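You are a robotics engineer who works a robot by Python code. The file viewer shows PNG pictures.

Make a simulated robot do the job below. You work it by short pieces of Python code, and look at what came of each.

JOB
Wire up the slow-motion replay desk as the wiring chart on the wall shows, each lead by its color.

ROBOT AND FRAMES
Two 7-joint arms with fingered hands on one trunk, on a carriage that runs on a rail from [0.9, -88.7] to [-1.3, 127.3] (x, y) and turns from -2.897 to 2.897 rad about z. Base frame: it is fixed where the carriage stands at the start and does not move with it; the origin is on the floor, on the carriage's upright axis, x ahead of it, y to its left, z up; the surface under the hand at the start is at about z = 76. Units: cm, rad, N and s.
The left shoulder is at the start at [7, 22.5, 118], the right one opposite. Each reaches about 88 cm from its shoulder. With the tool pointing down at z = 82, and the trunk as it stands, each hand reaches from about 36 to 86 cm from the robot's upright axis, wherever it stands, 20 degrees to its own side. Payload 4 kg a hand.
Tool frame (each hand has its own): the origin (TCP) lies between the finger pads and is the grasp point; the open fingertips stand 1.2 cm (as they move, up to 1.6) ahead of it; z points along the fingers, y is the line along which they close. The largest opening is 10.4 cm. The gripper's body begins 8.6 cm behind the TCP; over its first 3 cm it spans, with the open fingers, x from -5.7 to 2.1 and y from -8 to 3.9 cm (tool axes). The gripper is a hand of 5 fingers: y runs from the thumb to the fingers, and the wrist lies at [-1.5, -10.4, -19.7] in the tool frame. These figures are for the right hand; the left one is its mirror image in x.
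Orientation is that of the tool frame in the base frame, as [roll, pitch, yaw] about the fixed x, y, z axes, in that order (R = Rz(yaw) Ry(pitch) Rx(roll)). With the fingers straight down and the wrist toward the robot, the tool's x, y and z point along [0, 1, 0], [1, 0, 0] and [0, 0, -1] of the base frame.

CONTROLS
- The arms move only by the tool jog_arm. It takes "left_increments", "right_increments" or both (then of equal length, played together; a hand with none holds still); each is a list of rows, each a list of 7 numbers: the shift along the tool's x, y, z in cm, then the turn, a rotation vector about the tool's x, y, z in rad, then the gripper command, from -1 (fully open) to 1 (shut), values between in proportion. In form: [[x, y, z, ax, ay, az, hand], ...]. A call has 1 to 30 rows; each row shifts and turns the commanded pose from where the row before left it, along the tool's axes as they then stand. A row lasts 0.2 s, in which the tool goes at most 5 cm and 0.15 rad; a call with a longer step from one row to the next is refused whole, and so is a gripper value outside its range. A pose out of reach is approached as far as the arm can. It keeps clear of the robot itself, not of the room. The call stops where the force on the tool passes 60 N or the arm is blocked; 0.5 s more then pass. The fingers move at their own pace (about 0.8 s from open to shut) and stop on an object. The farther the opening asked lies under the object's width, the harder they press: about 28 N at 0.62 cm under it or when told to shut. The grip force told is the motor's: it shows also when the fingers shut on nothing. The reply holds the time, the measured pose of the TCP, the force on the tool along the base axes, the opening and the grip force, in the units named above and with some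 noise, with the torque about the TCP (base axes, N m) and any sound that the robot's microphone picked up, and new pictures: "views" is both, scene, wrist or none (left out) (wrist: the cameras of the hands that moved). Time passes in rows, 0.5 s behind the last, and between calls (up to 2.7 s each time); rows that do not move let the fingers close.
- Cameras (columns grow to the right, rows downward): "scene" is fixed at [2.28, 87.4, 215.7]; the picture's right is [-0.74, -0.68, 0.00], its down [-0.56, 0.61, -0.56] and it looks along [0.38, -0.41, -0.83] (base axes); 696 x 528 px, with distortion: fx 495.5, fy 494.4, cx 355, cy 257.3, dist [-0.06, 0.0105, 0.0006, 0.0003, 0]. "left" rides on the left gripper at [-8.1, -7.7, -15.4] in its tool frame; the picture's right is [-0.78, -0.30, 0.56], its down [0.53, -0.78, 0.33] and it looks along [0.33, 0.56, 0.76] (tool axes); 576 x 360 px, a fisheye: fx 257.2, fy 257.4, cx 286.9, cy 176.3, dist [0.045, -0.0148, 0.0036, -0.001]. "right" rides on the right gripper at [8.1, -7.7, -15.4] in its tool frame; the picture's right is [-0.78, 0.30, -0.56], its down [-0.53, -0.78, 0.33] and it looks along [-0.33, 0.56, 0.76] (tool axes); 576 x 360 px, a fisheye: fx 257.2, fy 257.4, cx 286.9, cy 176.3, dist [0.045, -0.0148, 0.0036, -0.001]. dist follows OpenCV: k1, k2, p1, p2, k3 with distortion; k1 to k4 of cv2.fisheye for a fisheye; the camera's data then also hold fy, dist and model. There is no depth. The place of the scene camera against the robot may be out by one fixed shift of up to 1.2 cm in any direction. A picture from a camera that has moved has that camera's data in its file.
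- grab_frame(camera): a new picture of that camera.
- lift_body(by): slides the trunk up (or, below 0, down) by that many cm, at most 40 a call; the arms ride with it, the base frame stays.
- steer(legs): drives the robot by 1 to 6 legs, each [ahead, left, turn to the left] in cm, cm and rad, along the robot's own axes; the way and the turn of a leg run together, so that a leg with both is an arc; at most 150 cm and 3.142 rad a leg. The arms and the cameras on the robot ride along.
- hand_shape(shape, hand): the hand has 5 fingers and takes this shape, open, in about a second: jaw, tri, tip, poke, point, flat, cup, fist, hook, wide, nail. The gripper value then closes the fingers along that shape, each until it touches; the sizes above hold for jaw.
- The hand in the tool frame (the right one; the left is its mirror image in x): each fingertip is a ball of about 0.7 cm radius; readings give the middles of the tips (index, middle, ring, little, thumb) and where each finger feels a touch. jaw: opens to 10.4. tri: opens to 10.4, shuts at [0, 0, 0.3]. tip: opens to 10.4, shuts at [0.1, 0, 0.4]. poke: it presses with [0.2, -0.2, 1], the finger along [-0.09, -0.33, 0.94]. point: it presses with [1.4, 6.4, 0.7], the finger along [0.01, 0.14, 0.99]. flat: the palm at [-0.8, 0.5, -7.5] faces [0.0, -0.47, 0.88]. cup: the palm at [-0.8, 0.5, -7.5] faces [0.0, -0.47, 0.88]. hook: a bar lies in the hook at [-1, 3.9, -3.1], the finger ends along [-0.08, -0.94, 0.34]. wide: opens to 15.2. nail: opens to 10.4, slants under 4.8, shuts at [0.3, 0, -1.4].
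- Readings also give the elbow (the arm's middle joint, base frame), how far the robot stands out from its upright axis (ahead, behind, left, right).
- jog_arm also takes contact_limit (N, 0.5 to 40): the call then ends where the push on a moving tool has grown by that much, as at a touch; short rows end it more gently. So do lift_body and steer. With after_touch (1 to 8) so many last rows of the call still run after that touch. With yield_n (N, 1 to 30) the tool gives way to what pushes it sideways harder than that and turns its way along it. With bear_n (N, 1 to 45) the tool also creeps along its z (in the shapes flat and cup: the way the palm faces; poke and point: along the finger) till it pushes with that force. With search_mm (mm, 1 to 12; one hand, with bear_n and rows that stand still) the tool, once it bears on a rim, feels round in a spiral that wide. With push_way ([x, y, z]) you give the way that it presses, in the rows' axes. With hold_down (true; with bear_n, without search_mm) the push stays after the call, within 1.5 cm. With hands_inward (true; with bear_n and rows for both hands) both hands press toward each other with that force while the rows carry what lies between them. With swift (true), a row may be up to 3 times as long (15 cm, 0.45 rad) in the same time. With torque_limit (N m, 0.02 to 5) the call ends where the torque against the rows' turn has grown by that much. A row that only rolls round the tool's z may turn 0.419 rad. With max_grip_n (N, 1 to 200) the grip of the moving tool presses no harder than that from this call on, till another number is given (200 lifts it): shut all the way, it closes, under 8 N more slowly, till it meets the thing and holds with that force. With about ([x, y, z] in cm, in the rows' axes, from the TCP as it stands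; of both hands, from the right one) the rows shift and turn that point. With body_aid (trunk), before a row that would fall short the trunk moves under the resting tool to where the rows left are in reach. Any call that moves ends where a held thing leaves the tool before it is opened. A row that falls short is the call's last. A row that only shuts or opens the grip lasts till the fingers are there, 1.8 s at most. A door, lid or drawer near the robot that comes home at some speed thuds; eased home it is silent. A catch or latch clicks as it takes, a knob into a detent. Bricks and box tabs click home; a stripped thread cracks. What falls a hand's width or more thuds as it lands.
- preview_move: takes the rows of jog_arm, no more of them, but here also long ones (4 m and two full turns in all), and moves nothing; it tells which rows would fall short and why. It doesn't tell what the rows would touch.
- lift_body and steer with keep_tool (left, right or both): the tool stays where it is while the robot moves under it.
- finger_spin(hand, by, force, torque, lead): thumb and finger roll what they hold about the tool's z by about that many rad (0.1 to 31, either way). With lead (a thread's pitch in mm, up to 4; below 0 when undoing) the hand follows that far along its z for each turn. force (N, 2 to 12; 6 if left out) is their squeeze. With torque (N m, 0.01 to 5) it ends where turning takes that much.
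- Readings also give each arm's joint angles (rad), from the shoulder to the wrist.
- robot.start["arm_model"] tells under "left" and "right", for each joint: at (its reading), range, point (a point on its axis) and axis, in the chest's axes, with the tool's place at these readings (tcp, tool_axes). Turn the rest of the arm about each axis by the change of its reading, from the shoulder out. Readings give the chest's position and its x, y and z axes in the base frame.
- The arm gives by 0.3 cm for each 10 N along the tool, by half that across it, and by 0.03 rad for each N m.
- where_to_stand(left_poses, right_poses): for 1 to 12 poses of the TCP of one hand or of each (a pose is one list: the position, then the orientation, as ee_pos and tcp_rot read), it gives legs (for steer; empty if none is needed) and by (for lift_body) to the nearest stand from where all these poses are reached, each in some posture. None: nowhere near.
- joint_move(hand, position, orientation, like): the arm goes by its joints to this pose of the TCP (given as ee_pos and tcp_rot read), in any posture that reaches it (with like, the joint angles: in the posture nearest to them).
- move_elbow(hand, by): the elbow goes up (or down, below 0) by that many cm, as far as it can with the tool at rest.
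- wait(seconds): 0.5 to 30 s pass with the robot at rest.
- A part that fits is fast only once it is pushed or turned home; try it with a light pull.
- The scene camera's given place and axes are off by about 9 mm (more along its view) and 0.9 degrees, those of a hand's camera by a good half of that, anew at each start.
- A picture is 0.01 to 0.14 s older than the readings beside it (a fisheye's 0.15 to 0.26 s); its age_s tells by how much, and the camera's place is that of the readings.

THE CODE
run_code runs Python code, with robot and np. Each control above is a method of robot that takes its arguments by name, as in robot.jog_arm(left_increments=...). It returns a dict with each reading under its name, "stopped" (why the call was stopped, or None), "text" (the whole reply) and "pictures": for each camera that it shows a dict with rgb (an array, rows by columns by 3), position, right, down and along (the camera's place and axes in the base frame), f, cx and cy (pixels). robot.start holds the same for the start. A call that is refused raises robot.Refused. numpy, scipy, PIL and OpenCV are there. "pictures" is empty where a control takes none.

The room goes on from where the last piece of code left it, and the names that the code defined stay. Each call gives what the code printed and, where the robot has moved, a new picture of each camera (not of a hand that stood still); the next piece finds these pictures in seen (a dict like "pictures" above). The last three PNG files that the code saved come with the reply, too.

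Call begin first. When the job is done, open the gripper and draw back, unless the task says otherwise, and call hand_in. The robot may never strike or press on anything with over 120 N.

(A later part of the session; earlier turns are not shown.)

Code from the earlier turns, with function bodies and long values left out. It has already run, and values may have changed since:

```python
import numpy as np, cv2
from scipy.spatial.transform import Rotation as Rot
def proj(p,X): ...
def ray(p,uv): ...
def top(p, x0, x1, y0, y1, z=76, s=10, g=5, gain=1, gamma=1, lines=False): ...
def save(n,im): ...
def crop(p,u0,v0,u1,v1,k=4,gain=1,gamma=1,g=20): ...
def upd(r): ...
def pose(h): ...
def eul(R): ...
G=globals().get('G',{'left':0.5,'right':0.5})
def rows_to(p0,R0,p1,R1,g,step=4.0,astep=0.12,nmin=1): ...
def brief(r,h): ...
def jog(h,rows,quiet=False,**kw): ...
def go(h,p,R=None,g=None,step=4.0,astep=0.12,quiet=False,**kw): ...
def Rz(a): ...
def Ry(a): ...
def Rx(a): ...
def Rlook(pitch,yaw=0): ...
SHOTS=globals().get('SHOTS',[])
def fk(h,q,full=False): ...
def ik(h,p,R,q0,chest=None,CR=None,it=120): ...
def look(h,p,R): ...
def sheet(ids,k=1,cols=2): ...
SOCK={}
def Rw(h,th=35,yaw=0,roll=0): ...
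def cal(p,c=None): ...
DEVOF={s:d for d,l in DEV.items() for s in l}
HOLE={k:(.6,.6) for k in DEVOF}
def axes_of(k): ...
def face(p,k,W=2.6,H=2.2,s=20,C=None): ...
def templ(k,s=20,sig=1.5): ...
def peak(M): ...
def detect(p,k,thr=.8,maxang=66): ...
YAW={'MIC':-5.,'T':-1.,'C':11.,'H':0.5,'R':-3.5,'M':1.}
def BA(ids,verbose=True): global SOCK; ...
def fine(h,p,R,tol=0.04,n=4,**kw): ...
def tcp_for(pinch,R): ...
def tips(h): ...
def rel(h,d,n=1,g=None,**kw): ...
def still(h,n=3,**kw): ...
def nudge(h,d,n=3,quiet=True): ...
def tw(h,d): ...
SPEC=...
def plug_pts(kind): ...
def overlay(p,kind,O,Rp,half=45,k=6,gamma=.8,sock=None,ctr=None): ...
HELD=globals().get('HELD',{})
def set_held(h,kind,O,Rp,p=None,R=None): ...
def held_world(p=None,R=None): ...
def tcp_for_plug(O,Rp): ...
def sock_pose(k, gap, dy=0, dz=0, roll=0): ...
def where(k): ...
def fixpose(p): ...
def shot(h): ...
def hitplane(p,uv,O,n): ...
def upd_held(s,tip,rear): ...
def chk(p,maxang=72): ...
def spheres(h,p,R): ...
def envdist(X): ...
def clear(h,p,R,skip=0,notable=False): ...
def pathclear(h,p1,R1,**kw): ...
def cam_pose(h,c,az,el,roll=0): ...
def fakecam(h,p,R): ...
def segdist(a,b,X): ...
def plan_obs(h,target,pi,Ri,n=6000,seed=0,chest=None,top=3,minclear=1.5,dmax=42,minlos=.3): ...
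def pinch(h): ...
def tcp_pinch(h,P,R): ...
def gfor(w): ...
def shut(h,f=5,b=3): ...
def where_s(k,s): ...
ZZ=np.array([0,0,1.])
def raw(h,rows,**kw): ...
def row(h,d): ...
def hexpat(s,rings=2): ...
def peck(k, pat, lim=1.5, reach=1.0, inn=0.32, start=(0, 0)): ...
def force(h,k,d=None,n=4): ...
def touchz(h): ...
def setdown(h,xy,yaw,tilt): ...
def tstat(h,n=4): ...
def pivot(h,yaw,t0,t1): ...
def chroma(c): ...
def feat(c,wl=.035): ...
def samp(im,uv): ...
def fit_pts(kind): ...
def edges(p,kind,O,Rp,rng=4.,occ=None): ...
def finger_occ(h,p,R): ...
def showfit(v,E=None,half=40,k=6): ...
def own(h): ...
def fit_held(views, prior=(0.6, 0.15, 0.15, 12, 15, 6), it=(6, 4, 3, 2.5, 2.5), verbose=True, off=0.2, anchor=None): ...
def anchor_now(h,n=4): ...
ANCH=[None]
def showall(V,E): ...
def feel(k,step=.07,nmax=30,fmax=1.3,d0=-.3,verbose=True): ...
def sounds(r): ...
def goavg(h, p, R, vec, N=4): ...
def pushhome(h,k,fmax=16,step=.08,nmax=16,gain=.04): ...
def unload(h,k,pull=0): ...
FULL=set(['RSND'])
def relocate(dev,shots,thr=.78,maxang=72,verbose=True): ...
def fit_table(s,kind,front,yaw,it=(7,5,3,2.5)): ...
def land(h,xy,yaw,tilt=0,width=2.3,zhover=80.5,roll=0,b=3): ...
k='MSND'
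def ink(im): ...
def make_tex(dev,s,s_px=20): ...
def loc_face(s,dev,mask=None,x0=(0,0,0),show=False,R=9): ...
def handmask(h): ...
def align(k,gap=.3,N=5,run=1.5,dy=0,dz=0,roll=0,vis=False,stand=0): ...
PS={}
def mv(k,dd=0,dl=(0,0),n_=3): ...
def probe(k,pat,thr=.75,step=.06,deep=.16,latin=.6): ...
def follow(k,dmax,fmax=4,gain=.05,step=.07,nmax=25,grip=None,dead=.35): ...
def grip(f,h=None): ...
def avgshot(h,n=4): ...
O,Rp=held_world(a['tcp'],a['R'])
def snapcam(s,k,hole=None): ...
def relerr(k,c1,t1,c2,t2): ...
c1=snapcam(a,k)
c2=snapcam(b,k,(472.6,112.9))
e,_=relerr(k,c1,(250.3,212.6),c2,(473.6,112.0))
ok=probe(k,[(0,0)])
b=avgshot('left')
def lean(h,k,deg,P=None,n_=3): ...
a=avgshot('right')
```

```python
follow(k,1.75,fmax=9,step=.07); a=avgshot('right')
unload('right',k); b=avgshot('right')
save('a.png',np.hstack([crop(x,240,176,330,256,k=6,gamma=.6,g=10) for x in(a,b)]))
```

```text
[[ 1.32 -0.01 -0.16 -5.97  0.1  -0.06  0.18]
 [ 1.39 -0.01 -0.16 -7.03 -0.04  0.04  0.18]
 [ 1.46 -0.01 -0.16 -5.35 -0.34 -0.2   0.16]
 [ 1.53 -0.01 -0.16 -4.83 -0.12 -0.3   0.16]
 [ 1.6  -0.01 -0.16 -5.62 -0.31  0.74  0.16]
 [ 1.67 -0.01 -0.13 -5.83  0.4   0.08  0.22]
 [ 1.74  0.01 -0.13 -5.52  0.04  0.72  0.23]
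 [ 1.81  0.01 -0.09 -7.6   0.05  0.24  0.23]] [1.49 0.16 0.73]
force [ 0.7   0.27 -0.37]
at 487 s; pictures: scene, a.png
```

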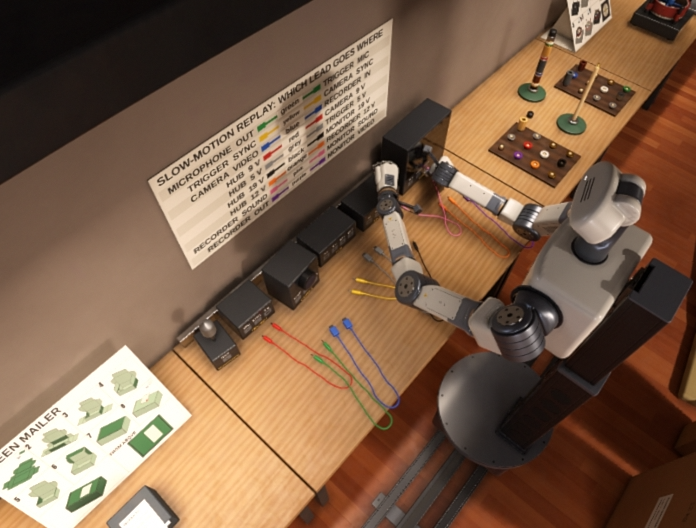

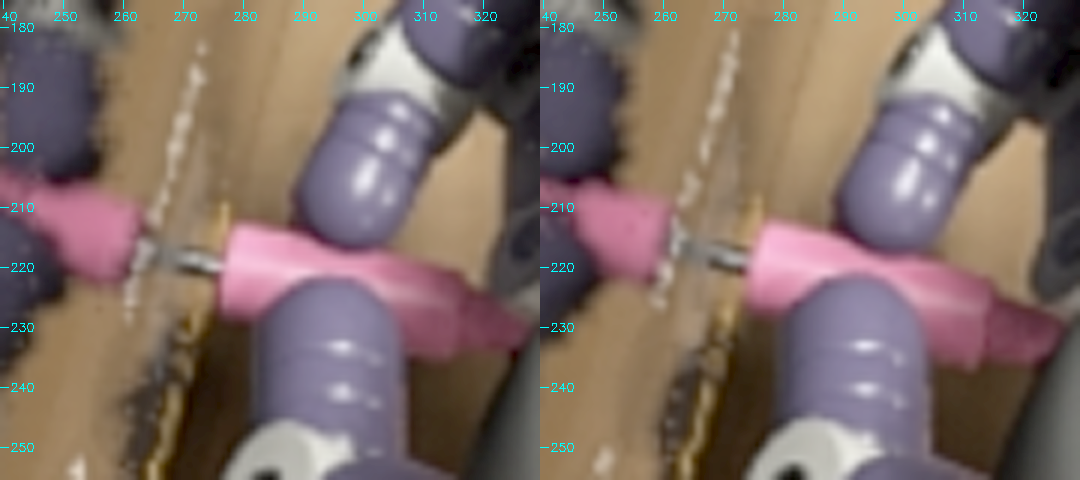

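```python
def regrip(h,k,dist,tilt,w,f=22,dz=.05,N=3):
    n,l=axes_of(k);G[h]=gfor(w);still(h,n=4,quiet=True)
    R=Rw(h,tilt,YAW[DEVOF[k]]);P=SOCK[k]-n*dist+[0,0,dz]
    p,R0=pose(h);P0=p+R0@pinch(h)
    go(h,tcp_pinch(h,P+[0,0,.55],R),R,step=.4,astep=.04,quiet=True,contact_limit=4)
    E=[]
    for i in range(N):
        raw(h,[row(h,[0,0,-.55/N]),row(h,0*n)]);s=shot(h);E.append(s['tcp']+s['R']@pinch(h)-[0,0,.55*(N-1-i)/N])
    e=np.mean(E,0)-P;raw(h,[row(h,-e),row(h,0*n)])
    G[h]=1.;r=still(h,n=7,max_grip_n=f);PS.update(d=0,lat=np.zeros(2));mv(k,0)
regrip('right',k,2.75,42,1.9)
follow(k,2.0,fmax=16,step=.09,gain=.035,dead=.6)
a=avgshot('right'); save('a.png',crop(a,235,176,335,256,k=6,gamma=.6,g=10))
```

```text
right p=[ 68.27 -28.59  78.68] F=[-0.68 -0.92  0.36] w=0.47 gf=9.8 | right_touch: [[0.33, 0.26, -1.37], -, -, -, [0.21, -0.7, -1.55]]
  at 1.08 ['heard: snap']
[[  0.09   0.     0.    -1.77  -1.13  -0.03   0.48]
 [  0.18  -0.04   0.    -3.33  -1.08  -0.05   0.45]
 [  0.27  -0.08   0.    -5.05  -1.    -0.06   0.45]
 [  0.36  -0.11   0.    -5.98  -0.13  -0.04   0.48]
 [  0.45  -0.11   0.    -6.69  -1.03  -0.05   0.48]
 [  0.54  -0.15   0.    -9.58  -0.16   0.05   0.47]
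 [  0.63  -0.15   0.   -11.2   -0.49  -0.27   0.47]
 [  0.72  -0.15   0.   -11.67  -0.19  -0.1    0.48]
 [  0.81  -0.15   0.   -13.49   0.74  -0.02   0.48]
 [  0.9   -0.12   0.   -13.23   0.08   0.47   0.52]
 [  0.99  -0.12   0.   -14.72   0.12   0.18   0.55]
 [  1.08  -0.12   0.    -9.91   0.03  -0.15   0.48]] [1.41 0.34 0.4 ]
at 508 s; pictures: scene, right, a.png
```

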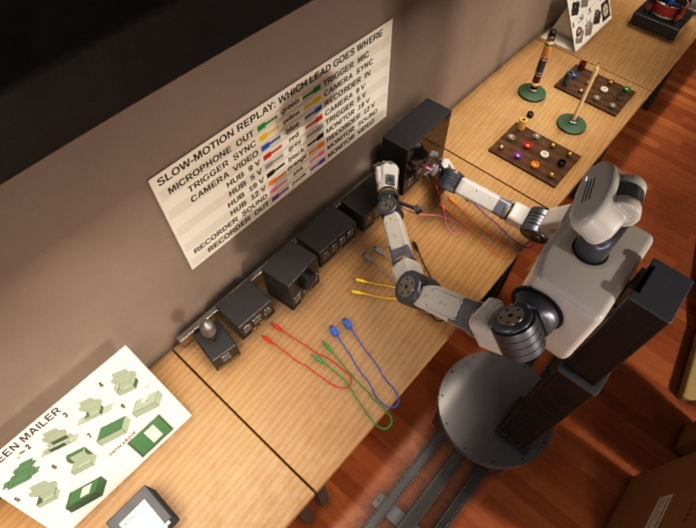

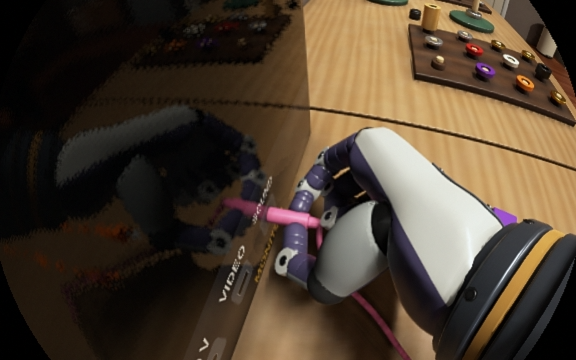

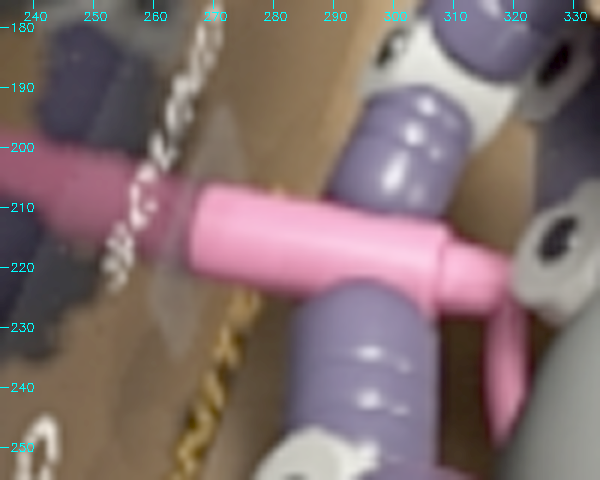

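```python
def finish(h,k,w):
    n,l=axes_of(k);F=mv(k,.08);F=mv(k,.08);print('bottom',F)
    unload(h,k);unload(h,k,pull=2.5);unload(h,k);FULL.add(k)
    G[h]=gfor(w);still(h,n=4,quiet=True);jog(h,[row(h,-n*.15+ZZ*.55)]*4,quiet=True,contact_limit=4);rel(h,-n*4+ZZ*2,n=2,quiet=True)
finish('right',k,1.9)
pl,Rl=pose('left'); go('left',pl+[-14,4,3],quiet=True); go('left',[50,22,95],Rlook(25,-15),quiet=True)
S=[]
for P,R in (([58,-27,85],Rw('right',35,20)),([54,-30,86],Rw('right',35,45)),([48,-36,88],Rw('right',20,50))):
    go('right',tcp_pinch('right',P,R),R,quiet=True);upd(robot.wait(seconds=.5));S.append(shot('right'))
relocate('M',S)
save('a.png',top(cal(S[-1]),40,72,-42,-6,z=76.5,s=26,g=2))
```

```text
bottom [-12.13   0.17  -0.34]
force [ 0.68 -0.55  0.07]
force [ 2.39 -0.4  -0.09]
force [-0.44 -0.37  0.23]
left p=[60.98 -3.91 92.61] F=[ 0.1 -0.1 -0.7] w=2.47 gf=0.0 err 0.43 cm 0.000 rad
left p=[50.33 22.15 95.27] F=[-0.1  0.3 -0.7] w=2.47 gf=0.0 err 0.45 cm 0.007 rad
M 6 obs, moved [0.05 0.01 0.12] rms 0.37
{'M19': array([ 69.93, -18.49,  79.91]), 'MVID': array([ 70.1 , -23.49,  79.91]), 'MSND': array([ 70.35, -28.49,  79.88])} yaw 2.4
at 533 s; pictures: scene, right, left, a.png
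```

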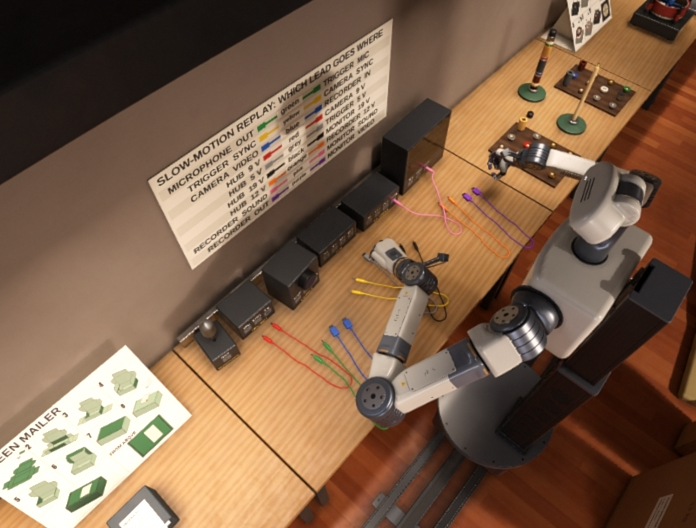

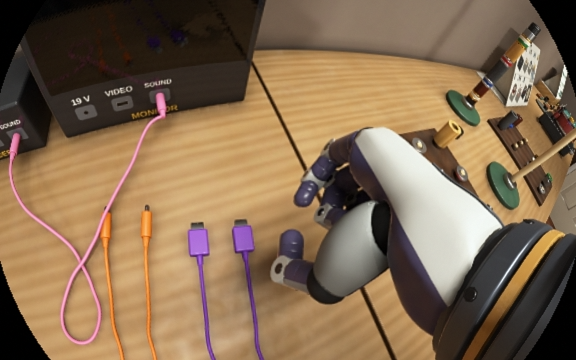

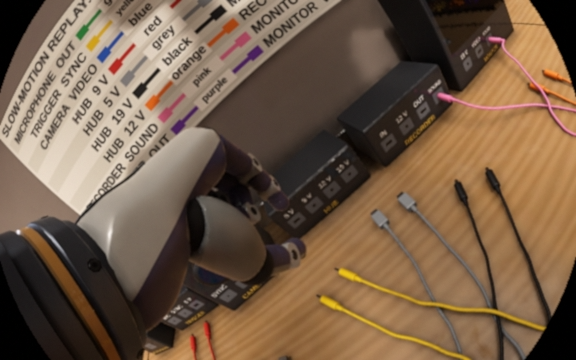

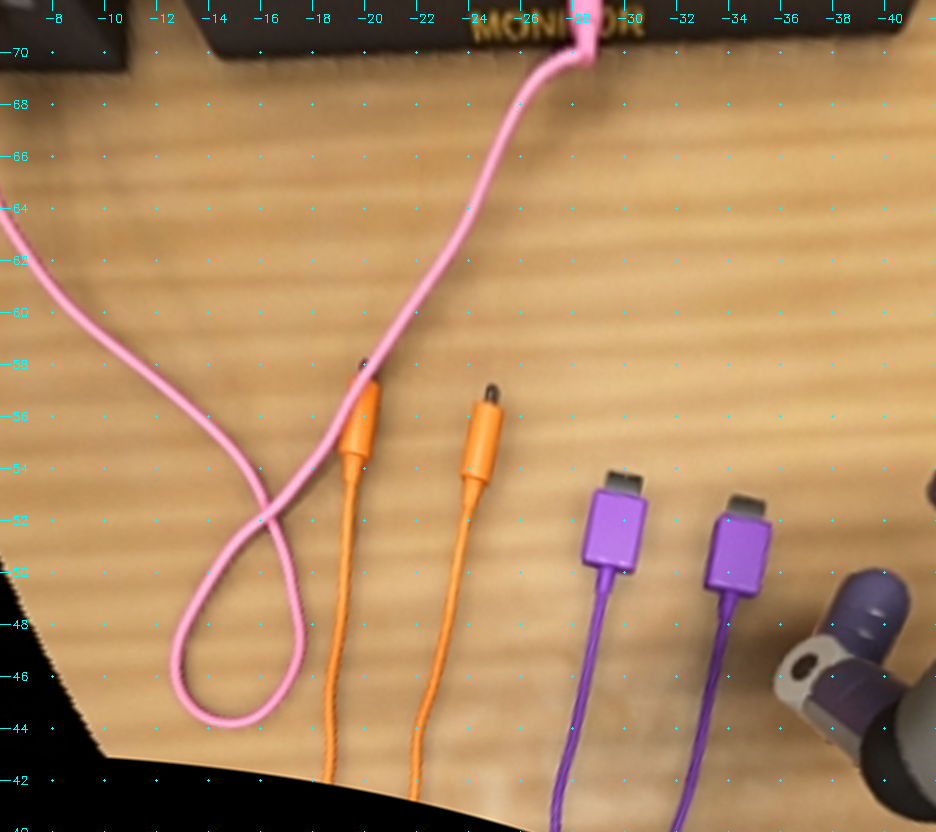

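```python
R=Rw('right',30,5);go('right',tcp_pinch('right',[46,-30,82],R),R,quiet=True);upd(robot.wait(seconds=.5));s=shot('right')
O,yw,E=fit_table(s,'hdmi',[53.0,-29.85],-8)
im0=overlay(cal(s),'hdmi',O,Rz(yw),half=45,k=5,gamma=.7,ctr=O-[1,0,0])
P=O-Rz(yw)[:,0]*1.8
land('right',P[:2],yw,tilt=30,width=3.1); a=shot('right')
shut('right',f=8,b=3); g0=shot('right'); tstat('right',2)
rel('right',[0,0,2.5],n=4,quiet=True); tstat('right',3); b=shot('right')
save('a.png',np.hstack([im0]+[crop(x,240,175,330,265,k=5,gamma=.6,g=10) for x in(g0,b)]))
```

```text
on table: front [ 52.66 -29.82] yaw -10.3 n 81
right p=[ 51.34 -29.57  76.32] F=[ 0.28 -0.17  2.8 ] w=3.14 gf=0.1 | right_touch: [[-0.31, 3.77, -1.28], -, -, -, -]
tips [ 50.39 -31.76  77.59  51.19 -27.19  77.72]
right p=[ 51.3  -29.44  76.18] F=[-0.06  0.69  2.9 ] w=1.46 gf=8.2 | right_touch: [[0.02, 0.89, -0.89], -, -, -, [-0.11, -1.3, -0.78]]
tips [ 50.8  -30.63  77.5   51.06 -27.57  77.64]
touch [-0.05  0.8  -0.82 -0.12 -1.27 -0.82] w,gf [1.46 8.25] tips [ 0.42  1.26 -1.29  0.24 -1.8  -1.54] others []
touch [-0.08  0.76 -0.79 -0.33 -1.3  -0.81] w,gf [1.64 3.67] tips [ 0.28  1.36 -1.3   0.06 -2.02 -1.56] others []
at 547 s; pictures: scene, right, a.png
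```

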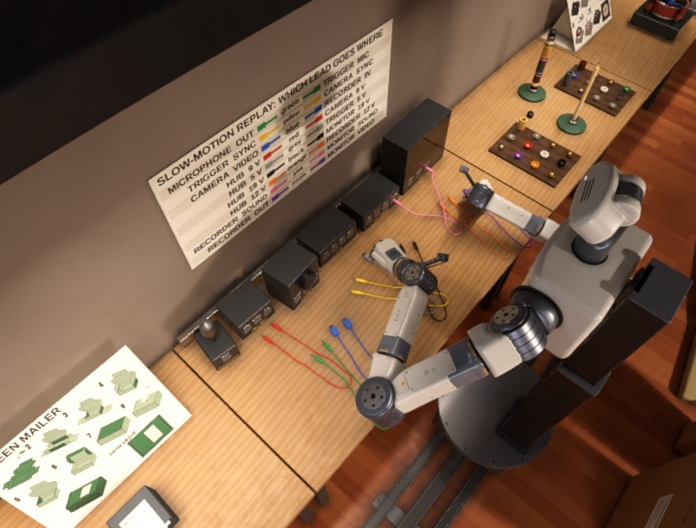

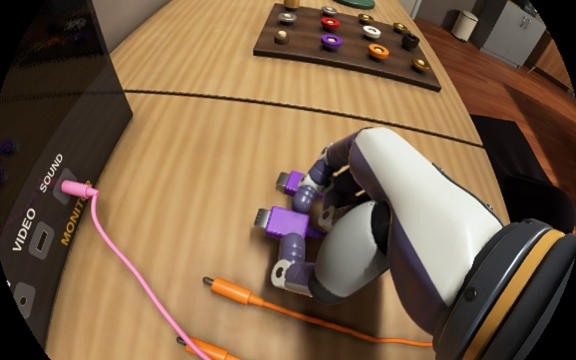

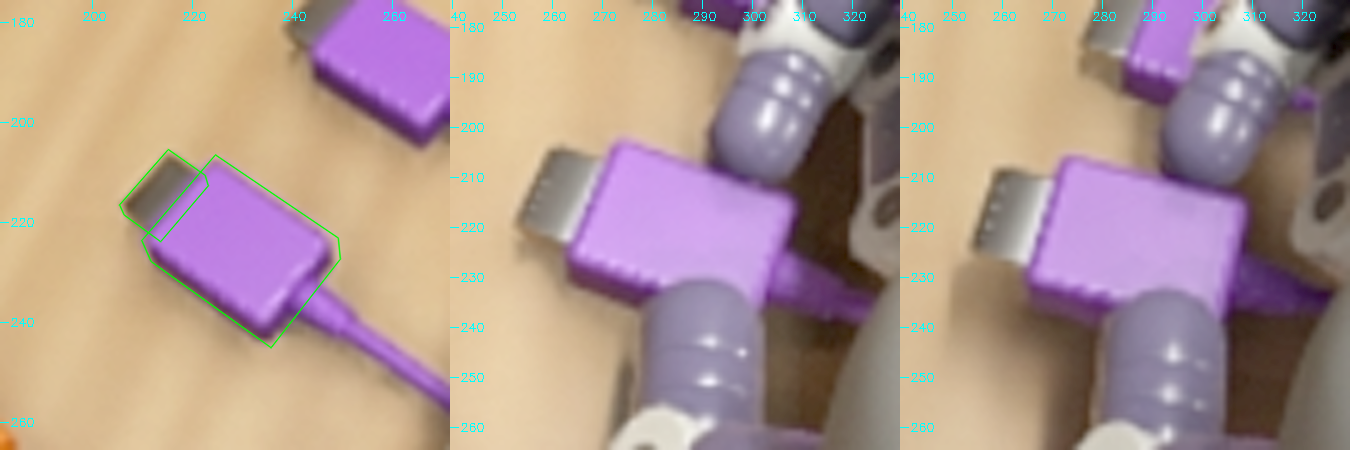

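```python
SPEC['hdmi'].update(bl=2.7,bw=2.05)
def setdown(h,xy,yaw,tilt,w=2.3,z1=77.9):
    R=Rw(h,tilt,yaw)
    go(h,tcp_pinch(h,[*xy,80],R),R,step=1.5,quiet=True);go(h,tcp_pinch(h,[*xy,z1],R),R,step=1.,quiet=True)
    raw(h,[row(h,[0,0,-.1])]*13,contact_limit=1.5)
    G[h]=gfor(w);still(h,n=4,quiet=True);rel(h,[0,0,3],n=3,quiet=True)
R=Rw('right',30,-8);go('right',tcp_pinch('right',[52,-28,86],R),R,step=1.5,quiet=True)
r=upd(robot.steer(legs=[[0,18,0]])); print(brief(r,'right'))
R=Rw('right',30,0);go('right',tcp_pinch('right',[60,-1.5,85],R),R,step=1.5)
setdown('right',[61,-1.5],0,30,w=3.0,z1=78.3)
R=Rw('right',25,15);go('right',tcp_pinch('right',[55,-3,83],R),R,quiet=True);upd(robot.wait(seconds=.5));s=shot('right')
save('a.png',top(cal(s),52,70,-12,10,z=76.5,s=30,g=2))
```

```text
right p=[ 52.1  -10.34  84.58] F=[0.  0.9 0.6] w=1.57 gf=3.5 | right_touch: [[-0.12, 0.72, -0.8], -, -, -, [-0.19, -1.33, -0.78]]
right p=[60.47 -1.61 83.51] F=[-0.5  0.7 -0.2] w=1.57 gf=3.5 | right_touch: [[-0.09, 0.66, -0.81], -, -, -, [-0.21, -1.37, -0.76]] err 0.10 cm 0.005 rad
at 561 s; pictures: scene, right, left, a.png
```

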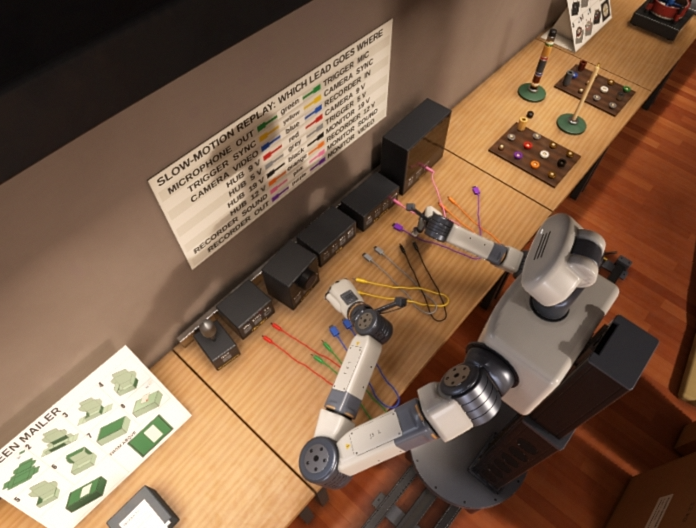

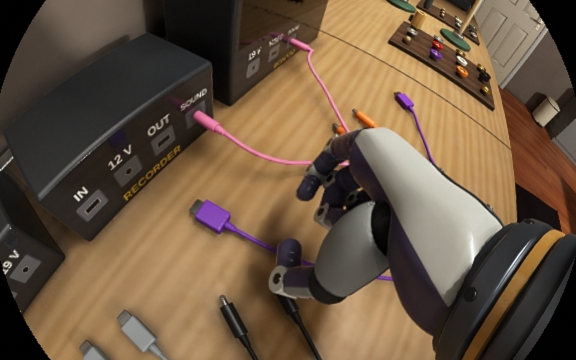

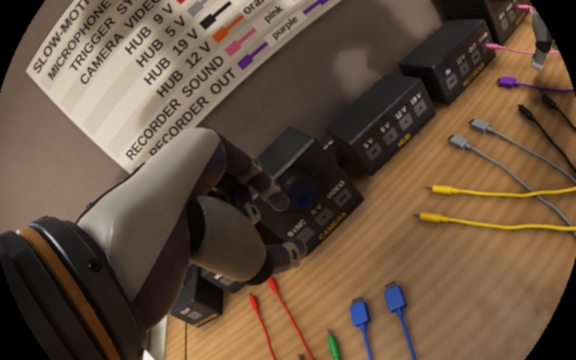

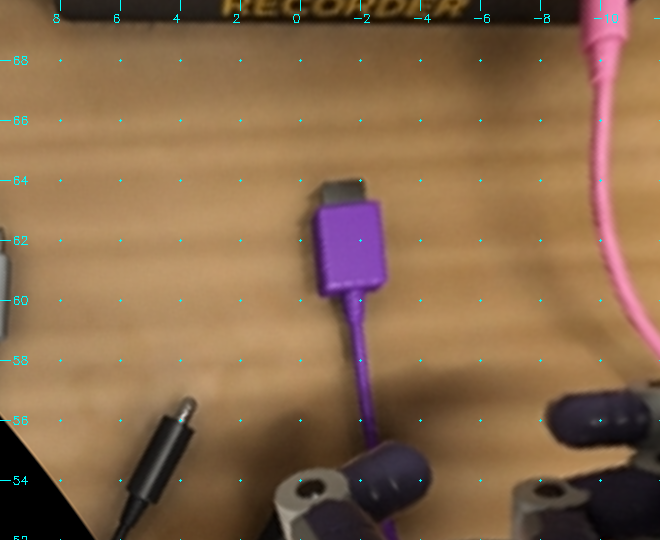

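```python
sv=(dict(SOCK),dict(YAW),set(FULL))
SOCK.update(RIN=np.array([69.34,5.61,79.93]),R12=np.array([69.16,1.22,79.94]),ROUT=np.array([68.96,-3.2,79.98]),RSND=np.array([68.81,-7.62,79.98]));YAW['R']=-2.33;FULL.clear()
T=[make_tex('R',SHOTS[4])]
SOCK.update(sv[0]);YAW.update(sv[1]);FULL.update(sv[2])
T+=[make_tex('H',SHOTS[19]),make_tex('C',SHOTS[2]),make_tex('T',SHOTS[9]),make_tex('MIC',SHOTS[10])]
KIND={k_:('jack' if HOLE[k_][0]==.4 else 'barrel' if HOLE[k_][0]==.6 else 'usb' if HOLE[k_][0]<1.4 else 'hdmi') for k_ in HOLE}
def facemask(s,held=True):
    c=cal(s);m=handmask(s['cam']).astype(np.uint8)
    for k_ in FULL:
        n,l=axes_of(k_);w=SPEC[KIND[k_]]['bw']/2+.15
        P=np.array([SOCK[k_]+a*n+b*l+z*ZZ for a in(-5,3) for b in(-w,w) for z in(-.65,.65)]);uv=proj(c,P)
        if np.abs(uv).max()<2000: cv2.fillConvexPoly(m,cv2.convexHull(uv.astype(np.int32)),1)
    if held and HELD.get('on'):
        h=HELD['h'];p,R=(s['tcp'],s['R']) if s['cam']==h else pose(h);O,Rp=held_world(p,R)
        P=np.vstack(plug_pts(HELD['kind']))@Rp.T+O;k_=min(SOCK,key=lambda q:np.linalg.norm(SOCK[q]-O));n,l=axes_of(k_)
        for Q in(P,P-2*np.outer((P-SOCK[k_])@n,n)): cv2.fillConvexPoly(m,cv2.convexHull(proj(c,Q).astype(np.int32)),1)
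        if s['cam']!=h:
            X,r=spheres(h,p,R)
            for x,rr in zip(X[:17],r[:17]):
                u=proj(c,x)
                if np.abs(u).max()<2000: cv2.circle(m,tuple(int(a) for a in u),int(257*rr/np.linalg.norm(x-c['position'])*1.1),1,-1)
    return cv2.dilate(m,np.ones((3,3),np.uint8))>0
def snapcam(s,k,hole=None,quiet=False):
    c=cal(s);n,l=axes_of(k)
    if hole is None:
        x,q=loc_face(s,DEVOF[k],facemask(s));c['position']=c['position']-(x[0]*n+x[1]*l+x[2]*ZZ);c['q']=q
        if not quiet: print('loc',s['cam'],x,'%.2f'%q)
    else:
        r=ray(c,hole);d=SOCK[k]-c['position'];c['position']=c['position']+(d-r*(d@r))
    return c
def pick(h,kind,front,yaw,s=None,tilt=30,back=1.7,f=8,extra=1.1,lift=2.5,dyaw=0):
    s=s or shot(h);O,yw,E=fit_table(s,kind,front,yaw);P=O-Rz(yw)[:,0]*back
    land(h,P[:2],yw+dyaw,tilt=tilt,width=SPEC[kind]['bw']+extra);a=shot(h)
    if tips(h)[[0,4],2].max()>77.2: print('NOT ON THE DESK');save('a.png',crop(a,200,130,400,320,k=4,gamma=.7));return None
    shut(h,f=f,b=3);g0=shot(h);O,yw,E=fit_table(g0,kind,O[:2],yw+dyaw*.7);set_held(h,kind,O,Rz(yw),g0['tcp'],g0['R']);HELD['on']=True
    rel(h,[0,0,lift],n=4,quiet=True);tstat(h,3);b=own(h)
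    print('O',HELD['O'],'axis',HELD['R'][:,0]);save('a.png',np.hstack([showfit((g0,g0['tcp'],g0['R']),E),showfit(b)]));return b
v=pick('right','hdmi',[63.1,-1.55],3,s=s)
W=max(t.shape[1] for t in T);save('b.png',(255*(np.hstack(T)/255.)**.6).astype(np.uint8))
```

```text
on table: front [62.98 -1.46] yaw 6.9 n 86
right p=[61.8  -1.6  75.58] F=[-0.2  -0.02  2.22] w=3.15 gf=0.0 | right_touch: [[-0.34, 1.88, -0.73], -, -, -, [-0.26, -2.57, -0.69]]
tips [61.52 -3.94 76.92 60.92  0.73 77.06]
right p=[61.78 -1.58 75.55] F=[-0.07  0.33  3.12] w=1.56 gf=7.8 | right_touch: [[0.02, 1.02, -0.98], -, -, -, [0.09, -1.17, -1.23]]
tips [61.52 -3.08 76.78 61.15 -0.04 76.96]
on table: front [62.99 -1.49] yaw 9.5 n 73
touch [ 0.31  1.01 -1.23  0.32 -1.1  -1.43] w,gf [1.54 3.57] tips [ 0.24  1.46 -1.28  0.32 -1.6  -1.44] others []
O [ 1.48  0.01 -0.36] axis [ 0.86 -0.05  0.5 ]
at 572 s; pictures: scene, right, a.png, b.png
```

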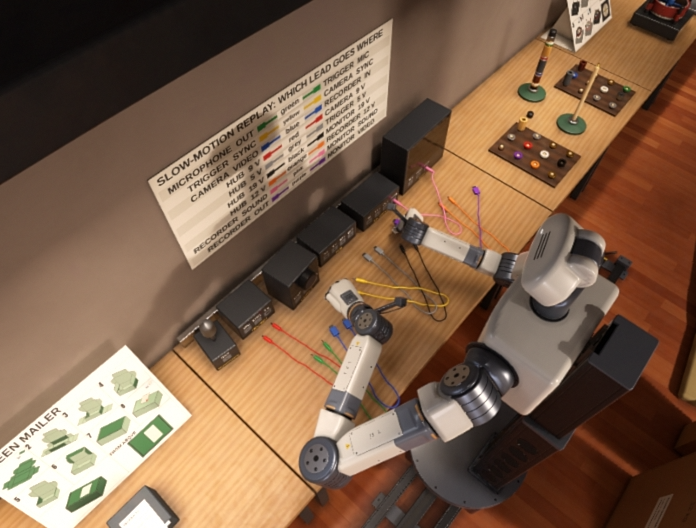

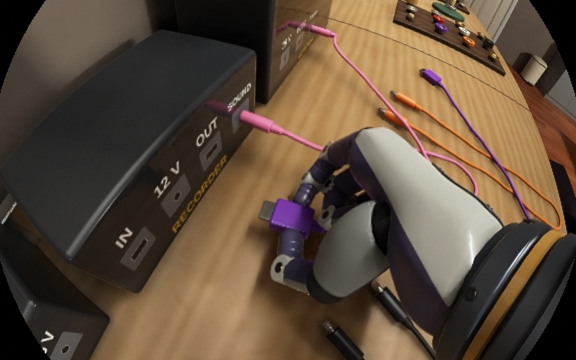

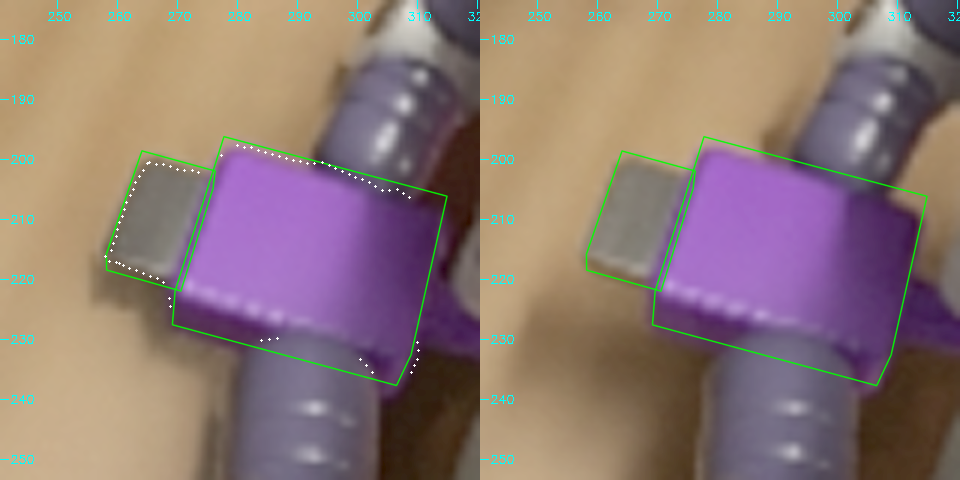

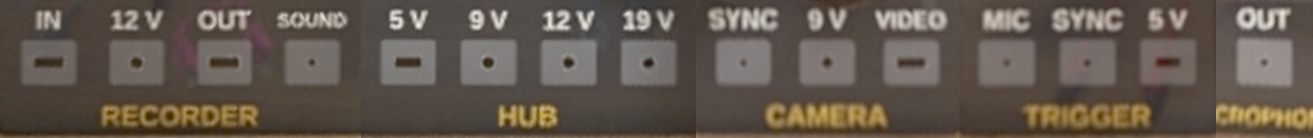

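```python
SPEC['hdmi'].update(bw=1.98,bl=2.72)
grip(20); tstat('right',2); k='ROUT'
ANCH[0]=HELD['O']-HELD['R'][:,0]*1.4
V=[own('right')];E=fit_held(V,prior=(.6,.3,.02,8,.5,.5));im0=showfit(V[0],E[0],half=36)
def align(k,gap=.3,N=5,run=1.5,dy=0,dz=0,roll=0,vis=False,stand=0):
    h=HELD['h'];n,l=axes_of(k)
    p,R=sock_pose(k,gap+run+.2+stand,dy,dz,roll);go(h,p,R,step=1.2,astep=.06,quiet=True);E=[];X=[]
    for i in range(N):
        raw(h,[row(h,n*run/N),row(h,0*n)]);s=shot(h);e=where_s(k,s)+[stand+run*(N-1-i)/N,0,0]
        if vis:
            x,q=loc_face(s,DEVOF[k],facemask(s));X.append(np.r_[e-x,q])
        E.append(e)
    e=np.mean(E,0)
    if vis:
        X=np.array(X);g=X[:,3]>.72;print('vis',X[:,3],'shift',e-X[g,:3].mean(0) if g.any() else None,'sd',X[g,:3].std(0) if g.any() else None)
        if g.sum()>=2: e=X[g,:3].mean(0)
    e=e-[-gap,dy,dz];print('align err',e,'sd',np.std(E,0))
    raw(h,[row(h,(stand-e[0])*n-e[1]*l-e[2]*ZZ),row(h,0*n)]);PS.update(d=-gap,lat=np.zeros(2),face=None)
pi,Ri=sock_pose(k,.2); print(clear('right',pi,Ri))
C=plan_obs('left',SOCK[k]-[.5,0,0],pi,Ri,n=15000,minlos=.5)
align(k,gap=.35,vis=True,stand=.5)
def goobs(h,p,R):
    sg=1 if h=='left' else -1;w=p+[-12,sg*3,4];c1=pathclear(h,w,R)
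    if c1[0]<1: print('blocked',c1);return
    go(h,w,R,quiet=True);c2=pathclear(h,p,R)
    if c2[0]<1: print('blocked',c2);return
    go(h,p,R,step=1.5,contact_limit=5,quiet=True);upd(robot.wait(seconds=.5))
def twoview(k,k1=10,k2=11,model=True):
    h=HELD['h'];o='left' if h=='right' else 'right';a=avgshot(h,3);b=avgshot(o,5);c1=snapcam(a,k);c2=snapcam(b,k)
    O,Rp=held_world(a['tcp'],a['R']);O1=O+(c1['position']-cal(a)['position'])
    T=O1+Rp[:,0]*SPEC[HELD['kind']]['tl']-SOCK[k];n,l=axes_of(k);print('model tip rel',np.array([T@n,T@l,T[2]]),'hole px',proj(c1,SOCK[k]),proj(c2,SOCK[k]))
    ct=SOCK[k]-n*.6
    im=np.vstack([np.hstack([overlay(c,HELD['kind'] if m else None,O1,Rp,sock=k if m else None,half=hf,k=kk,gamma=.6,ctr=ct) for c,hf,kk in((c1,28,8),(c2,20,11))][i:i+1]) for m in() for i in()]) if False else None
    rows=[]
    for m in((True,False) if model else(False,)):
        rows.append(np.hstack([overlay(c,HELD['kind'] if m else None,O1,Rp,sock=k if m else None,half=hf,k=kk,gamma=.6,ctr=ct) for c,hf,kk in((c1,30,7),(c2,21,10))]))
    save('a.png',np.vstack(rows));PS['c']=(c1,c2);return c1,c2
if C: goobs('left',*C[0]); twoview(k)
save('b.png',im0)
```

```text
grip 8.7 1.52
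touch [ 0.04  1.04 -1.06  0.12 -1.12 -1.23] w,gf [1.52 9.15] tips [ 0.24  1.46 -1.28  0.32 -1.6  -1.44] others []
fit d [-0.    0.04  0.   -1.93 -0.14  0.05] n [(33, 37)] rms 0.59 O [ 1.48  0.02 -0.36] tilt 29.9 yaw -0.8 anch [1.4  0.03 0.  ] off []
(1.75, 'R', 2)
phi 72 el 40 d 33 los 0.8 az -23 e -30 roll -13 [74.24 14.57 88.76] [430.81 298.89] marg 0.47 elbow [33.94 49.22 98.65]
phi 72 el 33 d 34 los 0.5 az -22 e -18 roll 47 [77.04 19.65 90.4 ] [494.4  106.83] marg 0.57 elbow [ 39.84  52.44 112.12]
phi 73 el 28 d 35 los 0.5 az -31 e -1 roll 59 [77.31 19.09 94.23] [493.9   96.39] marg 0.62 elbow [ 38.56  54.12 108.33]
vis [0.81 0.77 0.75 0.76 0.84] shift [-0.04 -0.05  0.03] sd [0.08 0.04 0.05]
align err [-0.16 -0.23 -0.02] sd [0.07 0.02 0.03]
loc right [-0.19 -0.14  0.02] 0.80
loc left [ 0.06 -0.1   0.08] 0.70
model tip rel [-0.29  0.06  0.01] hole px [257.84 206.08] [426.38 292.99]
at 586 s; pictures: scene, right, left, a.png, b.png
```

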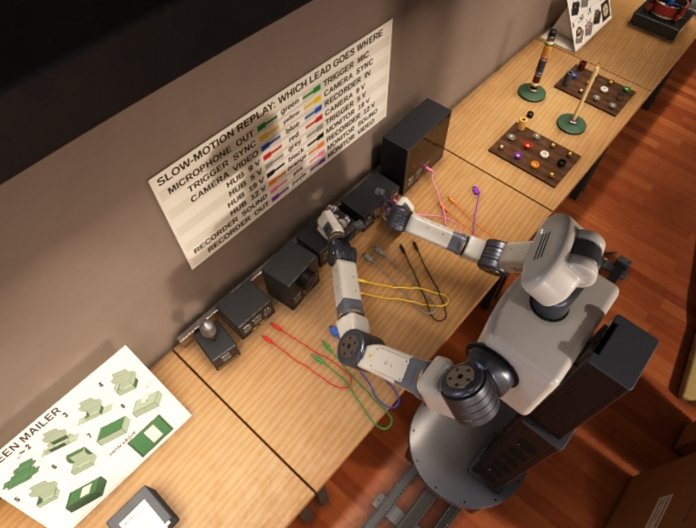

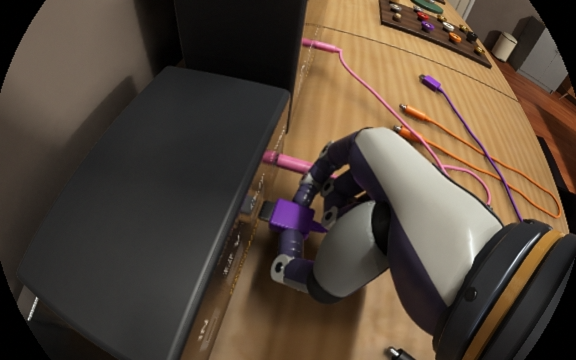

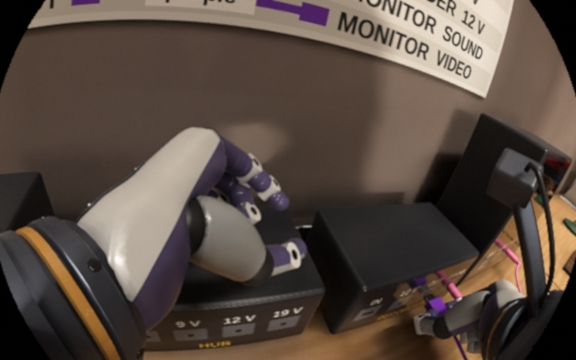

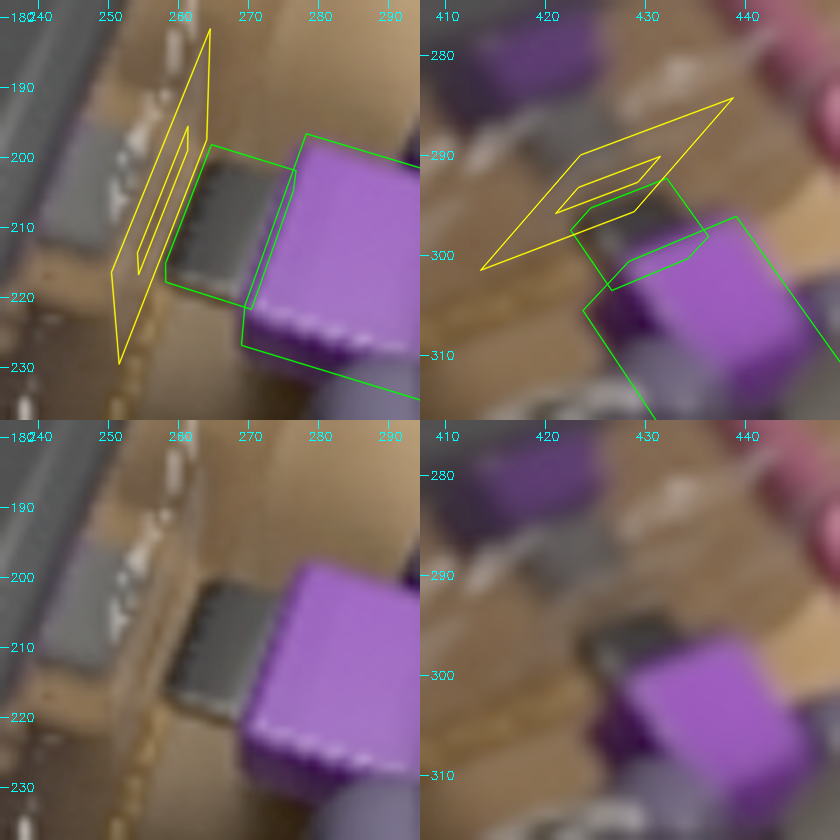

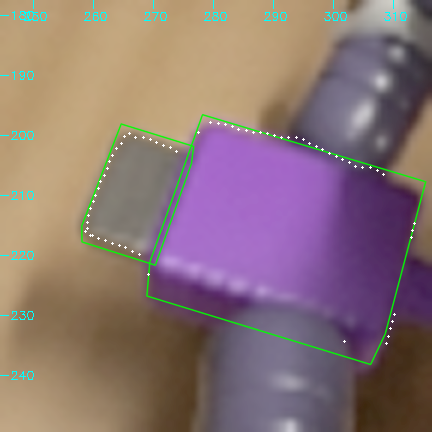

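```python
mv(k,0,(-.08,.08));PS['lat']=np.zeros(2)
ok=probe(k,[(0,0)],thr=1.2);print(ok,PS);twoview(k,model=False)
```

```text
[0. 0.] touch at -0.08 [-1.29 -0.27 -0.48] 1.52
False {'d': np.float64(-0.22194208486268), 'lat': array([0., 0.]), 'face': np.float64(-0.08194208486267998), 'F': array([0.12, 0.14, 0.03]), 'snap': True, 'c': ({'position': array([66.5 ,  4.31, 96.3 ]), 'right': array([-0.96, -0.27,  0.09]), 'down': array([-0.28,  0.79, -0.55]), 'along': array([ 0.08, -0.55, -0.83]), 'f': 257.2, 'cx': 286.9, 'cy': 176.3, 'fy': 257.4, 'dist': array([ 0.04, -0.01,  0.  , -0.  ]), 'model': 'fisheye', 'age_s': 0.193, 'rgb': array([[[1, 0, 0],
        [0, 0, 0],
        [0, 0, 0],
        ...,
        [0, 0, 0],
        [0, 0, 0],
        [0, 0, 0]],

       [[0, 0, 0],
        [0, 0, 0],
        [0, 0, 0],
        ...,
        [0, 0, 0],
        [0, 0, 0],
        [0, 0, 0]],

       [[0, 0, 0],
        [0, 0, 0],
        [0, 0, 0],
        ...,
        [0, 0, 0],
        [0, 0, 0],
        [0, 0, 0]],

       ...,

       [[0, 0, 0],
        [0, 0, 0],
        [0, 0, 0],
        ...,
        [0, 0, 0],
        [0, 1, 0],
        [0, 0, 0]],

       [[0, 0, 0],
        [0, 0, 0],
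        [0, 0, 0],
        ...,
        [0, 0, 0],
        [0, 1, 0],
        [0, 0, 0]],

       [[0, 0, 0],
        [0, 0, 0],
        [1, 0, 0],
        ...,
        [0, 0, 0],
        [0, 0, 0],
        [0, 0, 0]]], shape=(360, 576, 3), dtype=uint8), 'cam': 'right', 'id': 224, 'R': array([[ 0.86, -0.02,  0.5 ],
       [-0.02, -1.  , -0.01],
       [ 0.5 , -0.  , -0.87]]), 'tcp': array([66.79, -3.42, 78.95]), 'tips': array([[ 0.3 ,  1.37, -1.31],
       [-0.96, -0.25, -5.86],
       [-2.5 , -0.37, -6.5 ],
       [-3.71, -0.45, -7.01],
       [ 0.32, -1.6 , -1.44]]), 'q': np.float64(0.797358897502013)}, {'position': array([ 60.87,  20.67, 101.17]), 'right': array([-0.28, -0.94,  0.19]), 'down': array([-0.54, -0.01, -0.84]), 'along': array([ 0.8 , -0.34, -0.5 ]), 'f': 257.2, 'cx': 286.9, 'cy': 176.3, 'fy': 257.4, 'dist': array([ 0.04, -0.01,  0.  , -0.  ]), 'model': 'fisheye', 'age_s': 0.175, 'rgb': array([[[0, 1, 0],
        [0, 0, 0],
        [0, 0, 0],
        ...,
        [0, 0, 0],
        [0, 0, 0],
        [0, 0, 0]],

       [[0, 0, 0],
        [0, 0, 0],
        [0, 0, 0],
        ...,
        [0, 0, 0],
        [0, 0, 0],
        [0, 0, 0]],

       [[0, 0, 0],
        [0, 0, 0],
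        [0, 0, 0],
        ...,
        [0, 0, 0],
        [0, 0, 0],
        [0, 0, 0]],

       ...,

       [[0, 0, 0],
        [0, 0, 0],
        [0, 0, 0],
        ...,
        [0, 0, 0],
        [0, 0, 0],
        [0, 0, 0]],

       [[0, 0, 0],
        [0, 0, 0],
        [0, 0, 0],
        ...,
        [0, 0, 0],
        [0, 0, 0],
        [0, 0, 0]],

       [[0, 0, 0],
        [0, 0, 0],
        [0, 0, 0],
        ...,
        [0, 0, 0],
        [0, 0, 0],
        [0, 0, 0]]], shape=(360, 576, 3), dtype=uint8), 'cam': 'left', 'id': 229, 'R': array([[ 0.2 ,  0.94,  0.27],
       [ 0.61,  0.1 , -0.79],
       [-0.77,  0.32, -0.56]]), 'tcp': array([74.29, 14.36, 88.72]), 'tips': array([[ 0.01,  2.04,  0.36],
       [ 0.94, -0.38, -4.69],
       [ 2.42, -0.58, -5.63],
       [ 3.63, -0.82, -6.22],
       [ 0.1 , -2.07,  0.27]]), 'q': np.float64(0.6980934107467571)})}
loc right [-0.08 -0.13  0.09] 0.70
loc left [ 0.06 -0.06  0.11] 0.70
model tip rel [-0.14  0.01  0.12] hole px [259.66 207.95] [426.4  292.96]
at 594 s; pictures: scene, a.png
```

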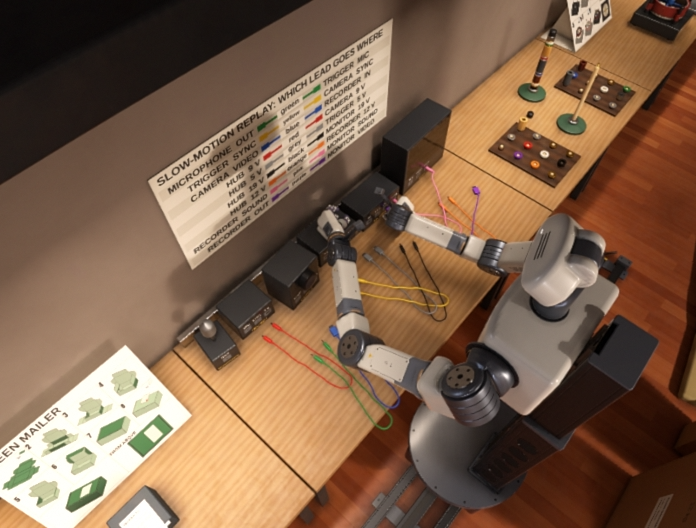

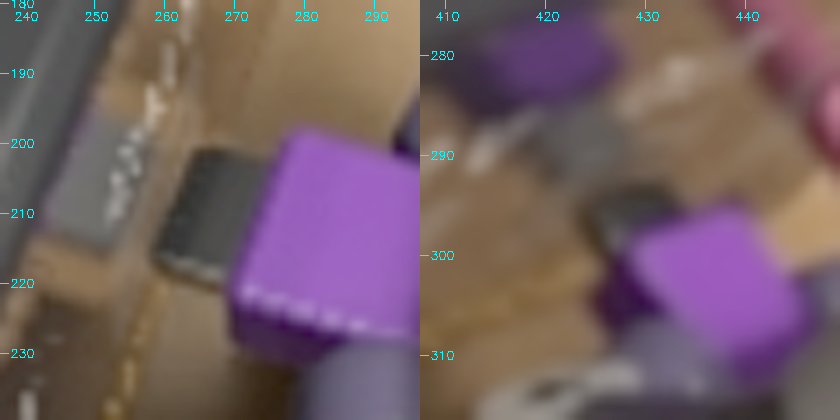

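```python
CC=PS.pop('c')
ok=probe(k,[(0,-.15),(.13,-.07),(-.13,-.07),(0,.15),(.13,.08),(-.13,.08),(0,-.3),(0,.3)],thr=1.2);print(ok,PS)
def twoview(k,model=True):
    global CC
    h=HELD['h'];o='left' if h=='right' else 'right';a=avgshot(h,3);b=avgshot(o,5);c1=snapcam(a,k);c2=snapcam(b,k)
    O,Rp=held_world(a['tcp'],a['R']);O1=O+(c1['position']-cal(a)['position'])
    T=O1+Rp[:,0]*SPEC[HELD['kind']]['tl']-SOCK[k];n,l=axes_of(k);print('model tip rel',np.array([T@n,T@l,T[2]]),'hole px',proj(c1,SOCK[k]),proj(c2,SOCK[k]))
    ct=SOCK[k]-n*.6;rows=[]
    for m in((True,False) if model else(False,)):
        rows.append(np.hstack([overlay(c,HELD['kind'] if m else None,O1,Rp,sock=k if m else None,half=hf,k=kk,gamma=.6,ctr=ct) for c,hf,kk in((c1,30,7),(c2,21,10))]))
    save('a.png',np.vstack(rows));CC=(c1,c2)
twoview(k,model=False)
```

```text
[ 0.   -0.15] touch at 0.03 [-1.51 -0.02 -0.03] 1.49
[ 0.13 -0.07] touch at -0.02 [-1.63 -0.46 -0.13] 1.46
[-0.13 -0.07] touch at 0.01 [-1.52 -0.08 -0.04] 1.42
[0.   0.15] touch at -0.06 [-1.98 -0.3  -0.09] 1.44
[0.13 0.08] touch at 0.06 [-2.55 -1.04 -0.78] 1.44
True {'d': np.float64(0.237452908550685), 'lat': array([0.13, 0.08]), 'face': np.float64(-0.04254709144931502), 'F': array([-2.55, -1.04, -0.78]), 'snap': True}
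loc right [-0.21 -0.17  0.  ] 0.74
loc left [0.04 0.09 0.09] 0.70
model tip rel [ 0.11 -0.06  0.05] hole px [262.61 209.43] [425.96 292.73]
at 632 s; pictures: scene, a.png
```

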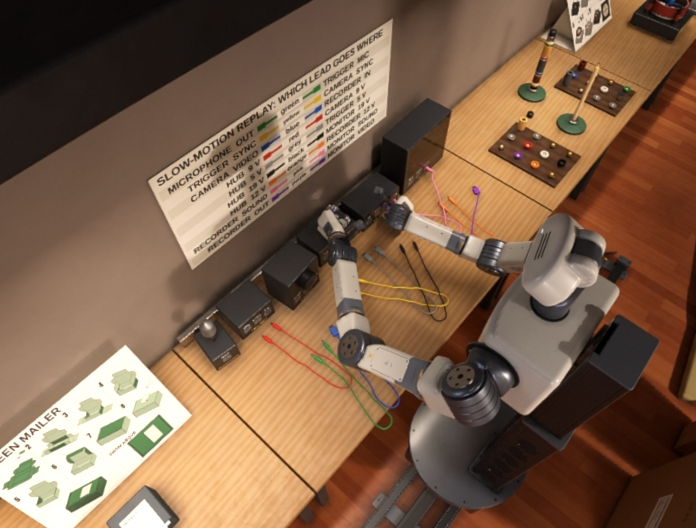

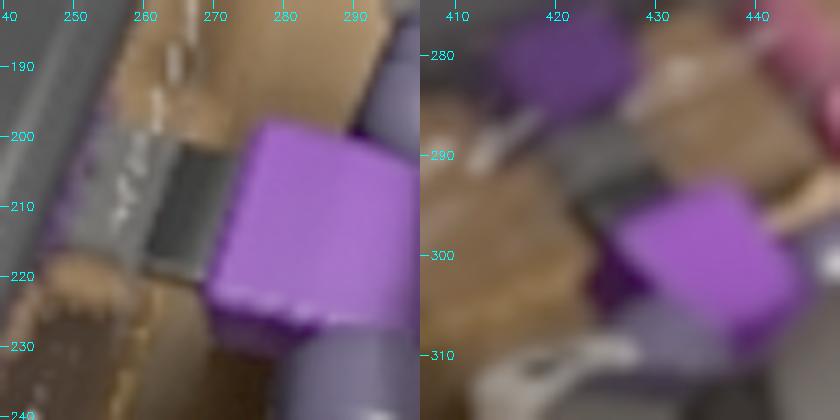

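```python
follow(k,.9,fmax=8,step=.06,gain=.04); tstat('right',2); twoview(k,model=False)
```

```text
[[ 0.3   0.09  0.05 -4.39 -2.65 -0.54  1.43]
 [ 0.36  0.01  0.03 -5.2  -1.45 -0.6   1.42]
 [ 0.42 -0.05  0.   -7.42  0.7  -1.49  1.42]
 [ 0.48 -0.02 -0.06 -7.64  0.57 -0.83  1.42]
 [ 0.54  0.   -0.09 -6.78  0.41  0.53  1.42]
 [ 0.6   0.02 -0.07 -8.83 -0.38 -0.54  1.42]] [0.12 0.06 0.07]
touch [ 0.79  0.94 -1.09  0.38 -1.08 -1.1 ] w,gf [ 1.42 20.05] tips [ 0.62  1.4  -1.31  0.49 -1.59 -1.51] others []
loc right [-0.11 -0.17  0.11] 0.67
loc left [0.07 0.19 0.13] 0.72
model tip rel [ 0.28 -0.15  0.12] hole px [264.53 211.63] [425.88 292.59]
at 638 s; pictures: scene, a.png
```

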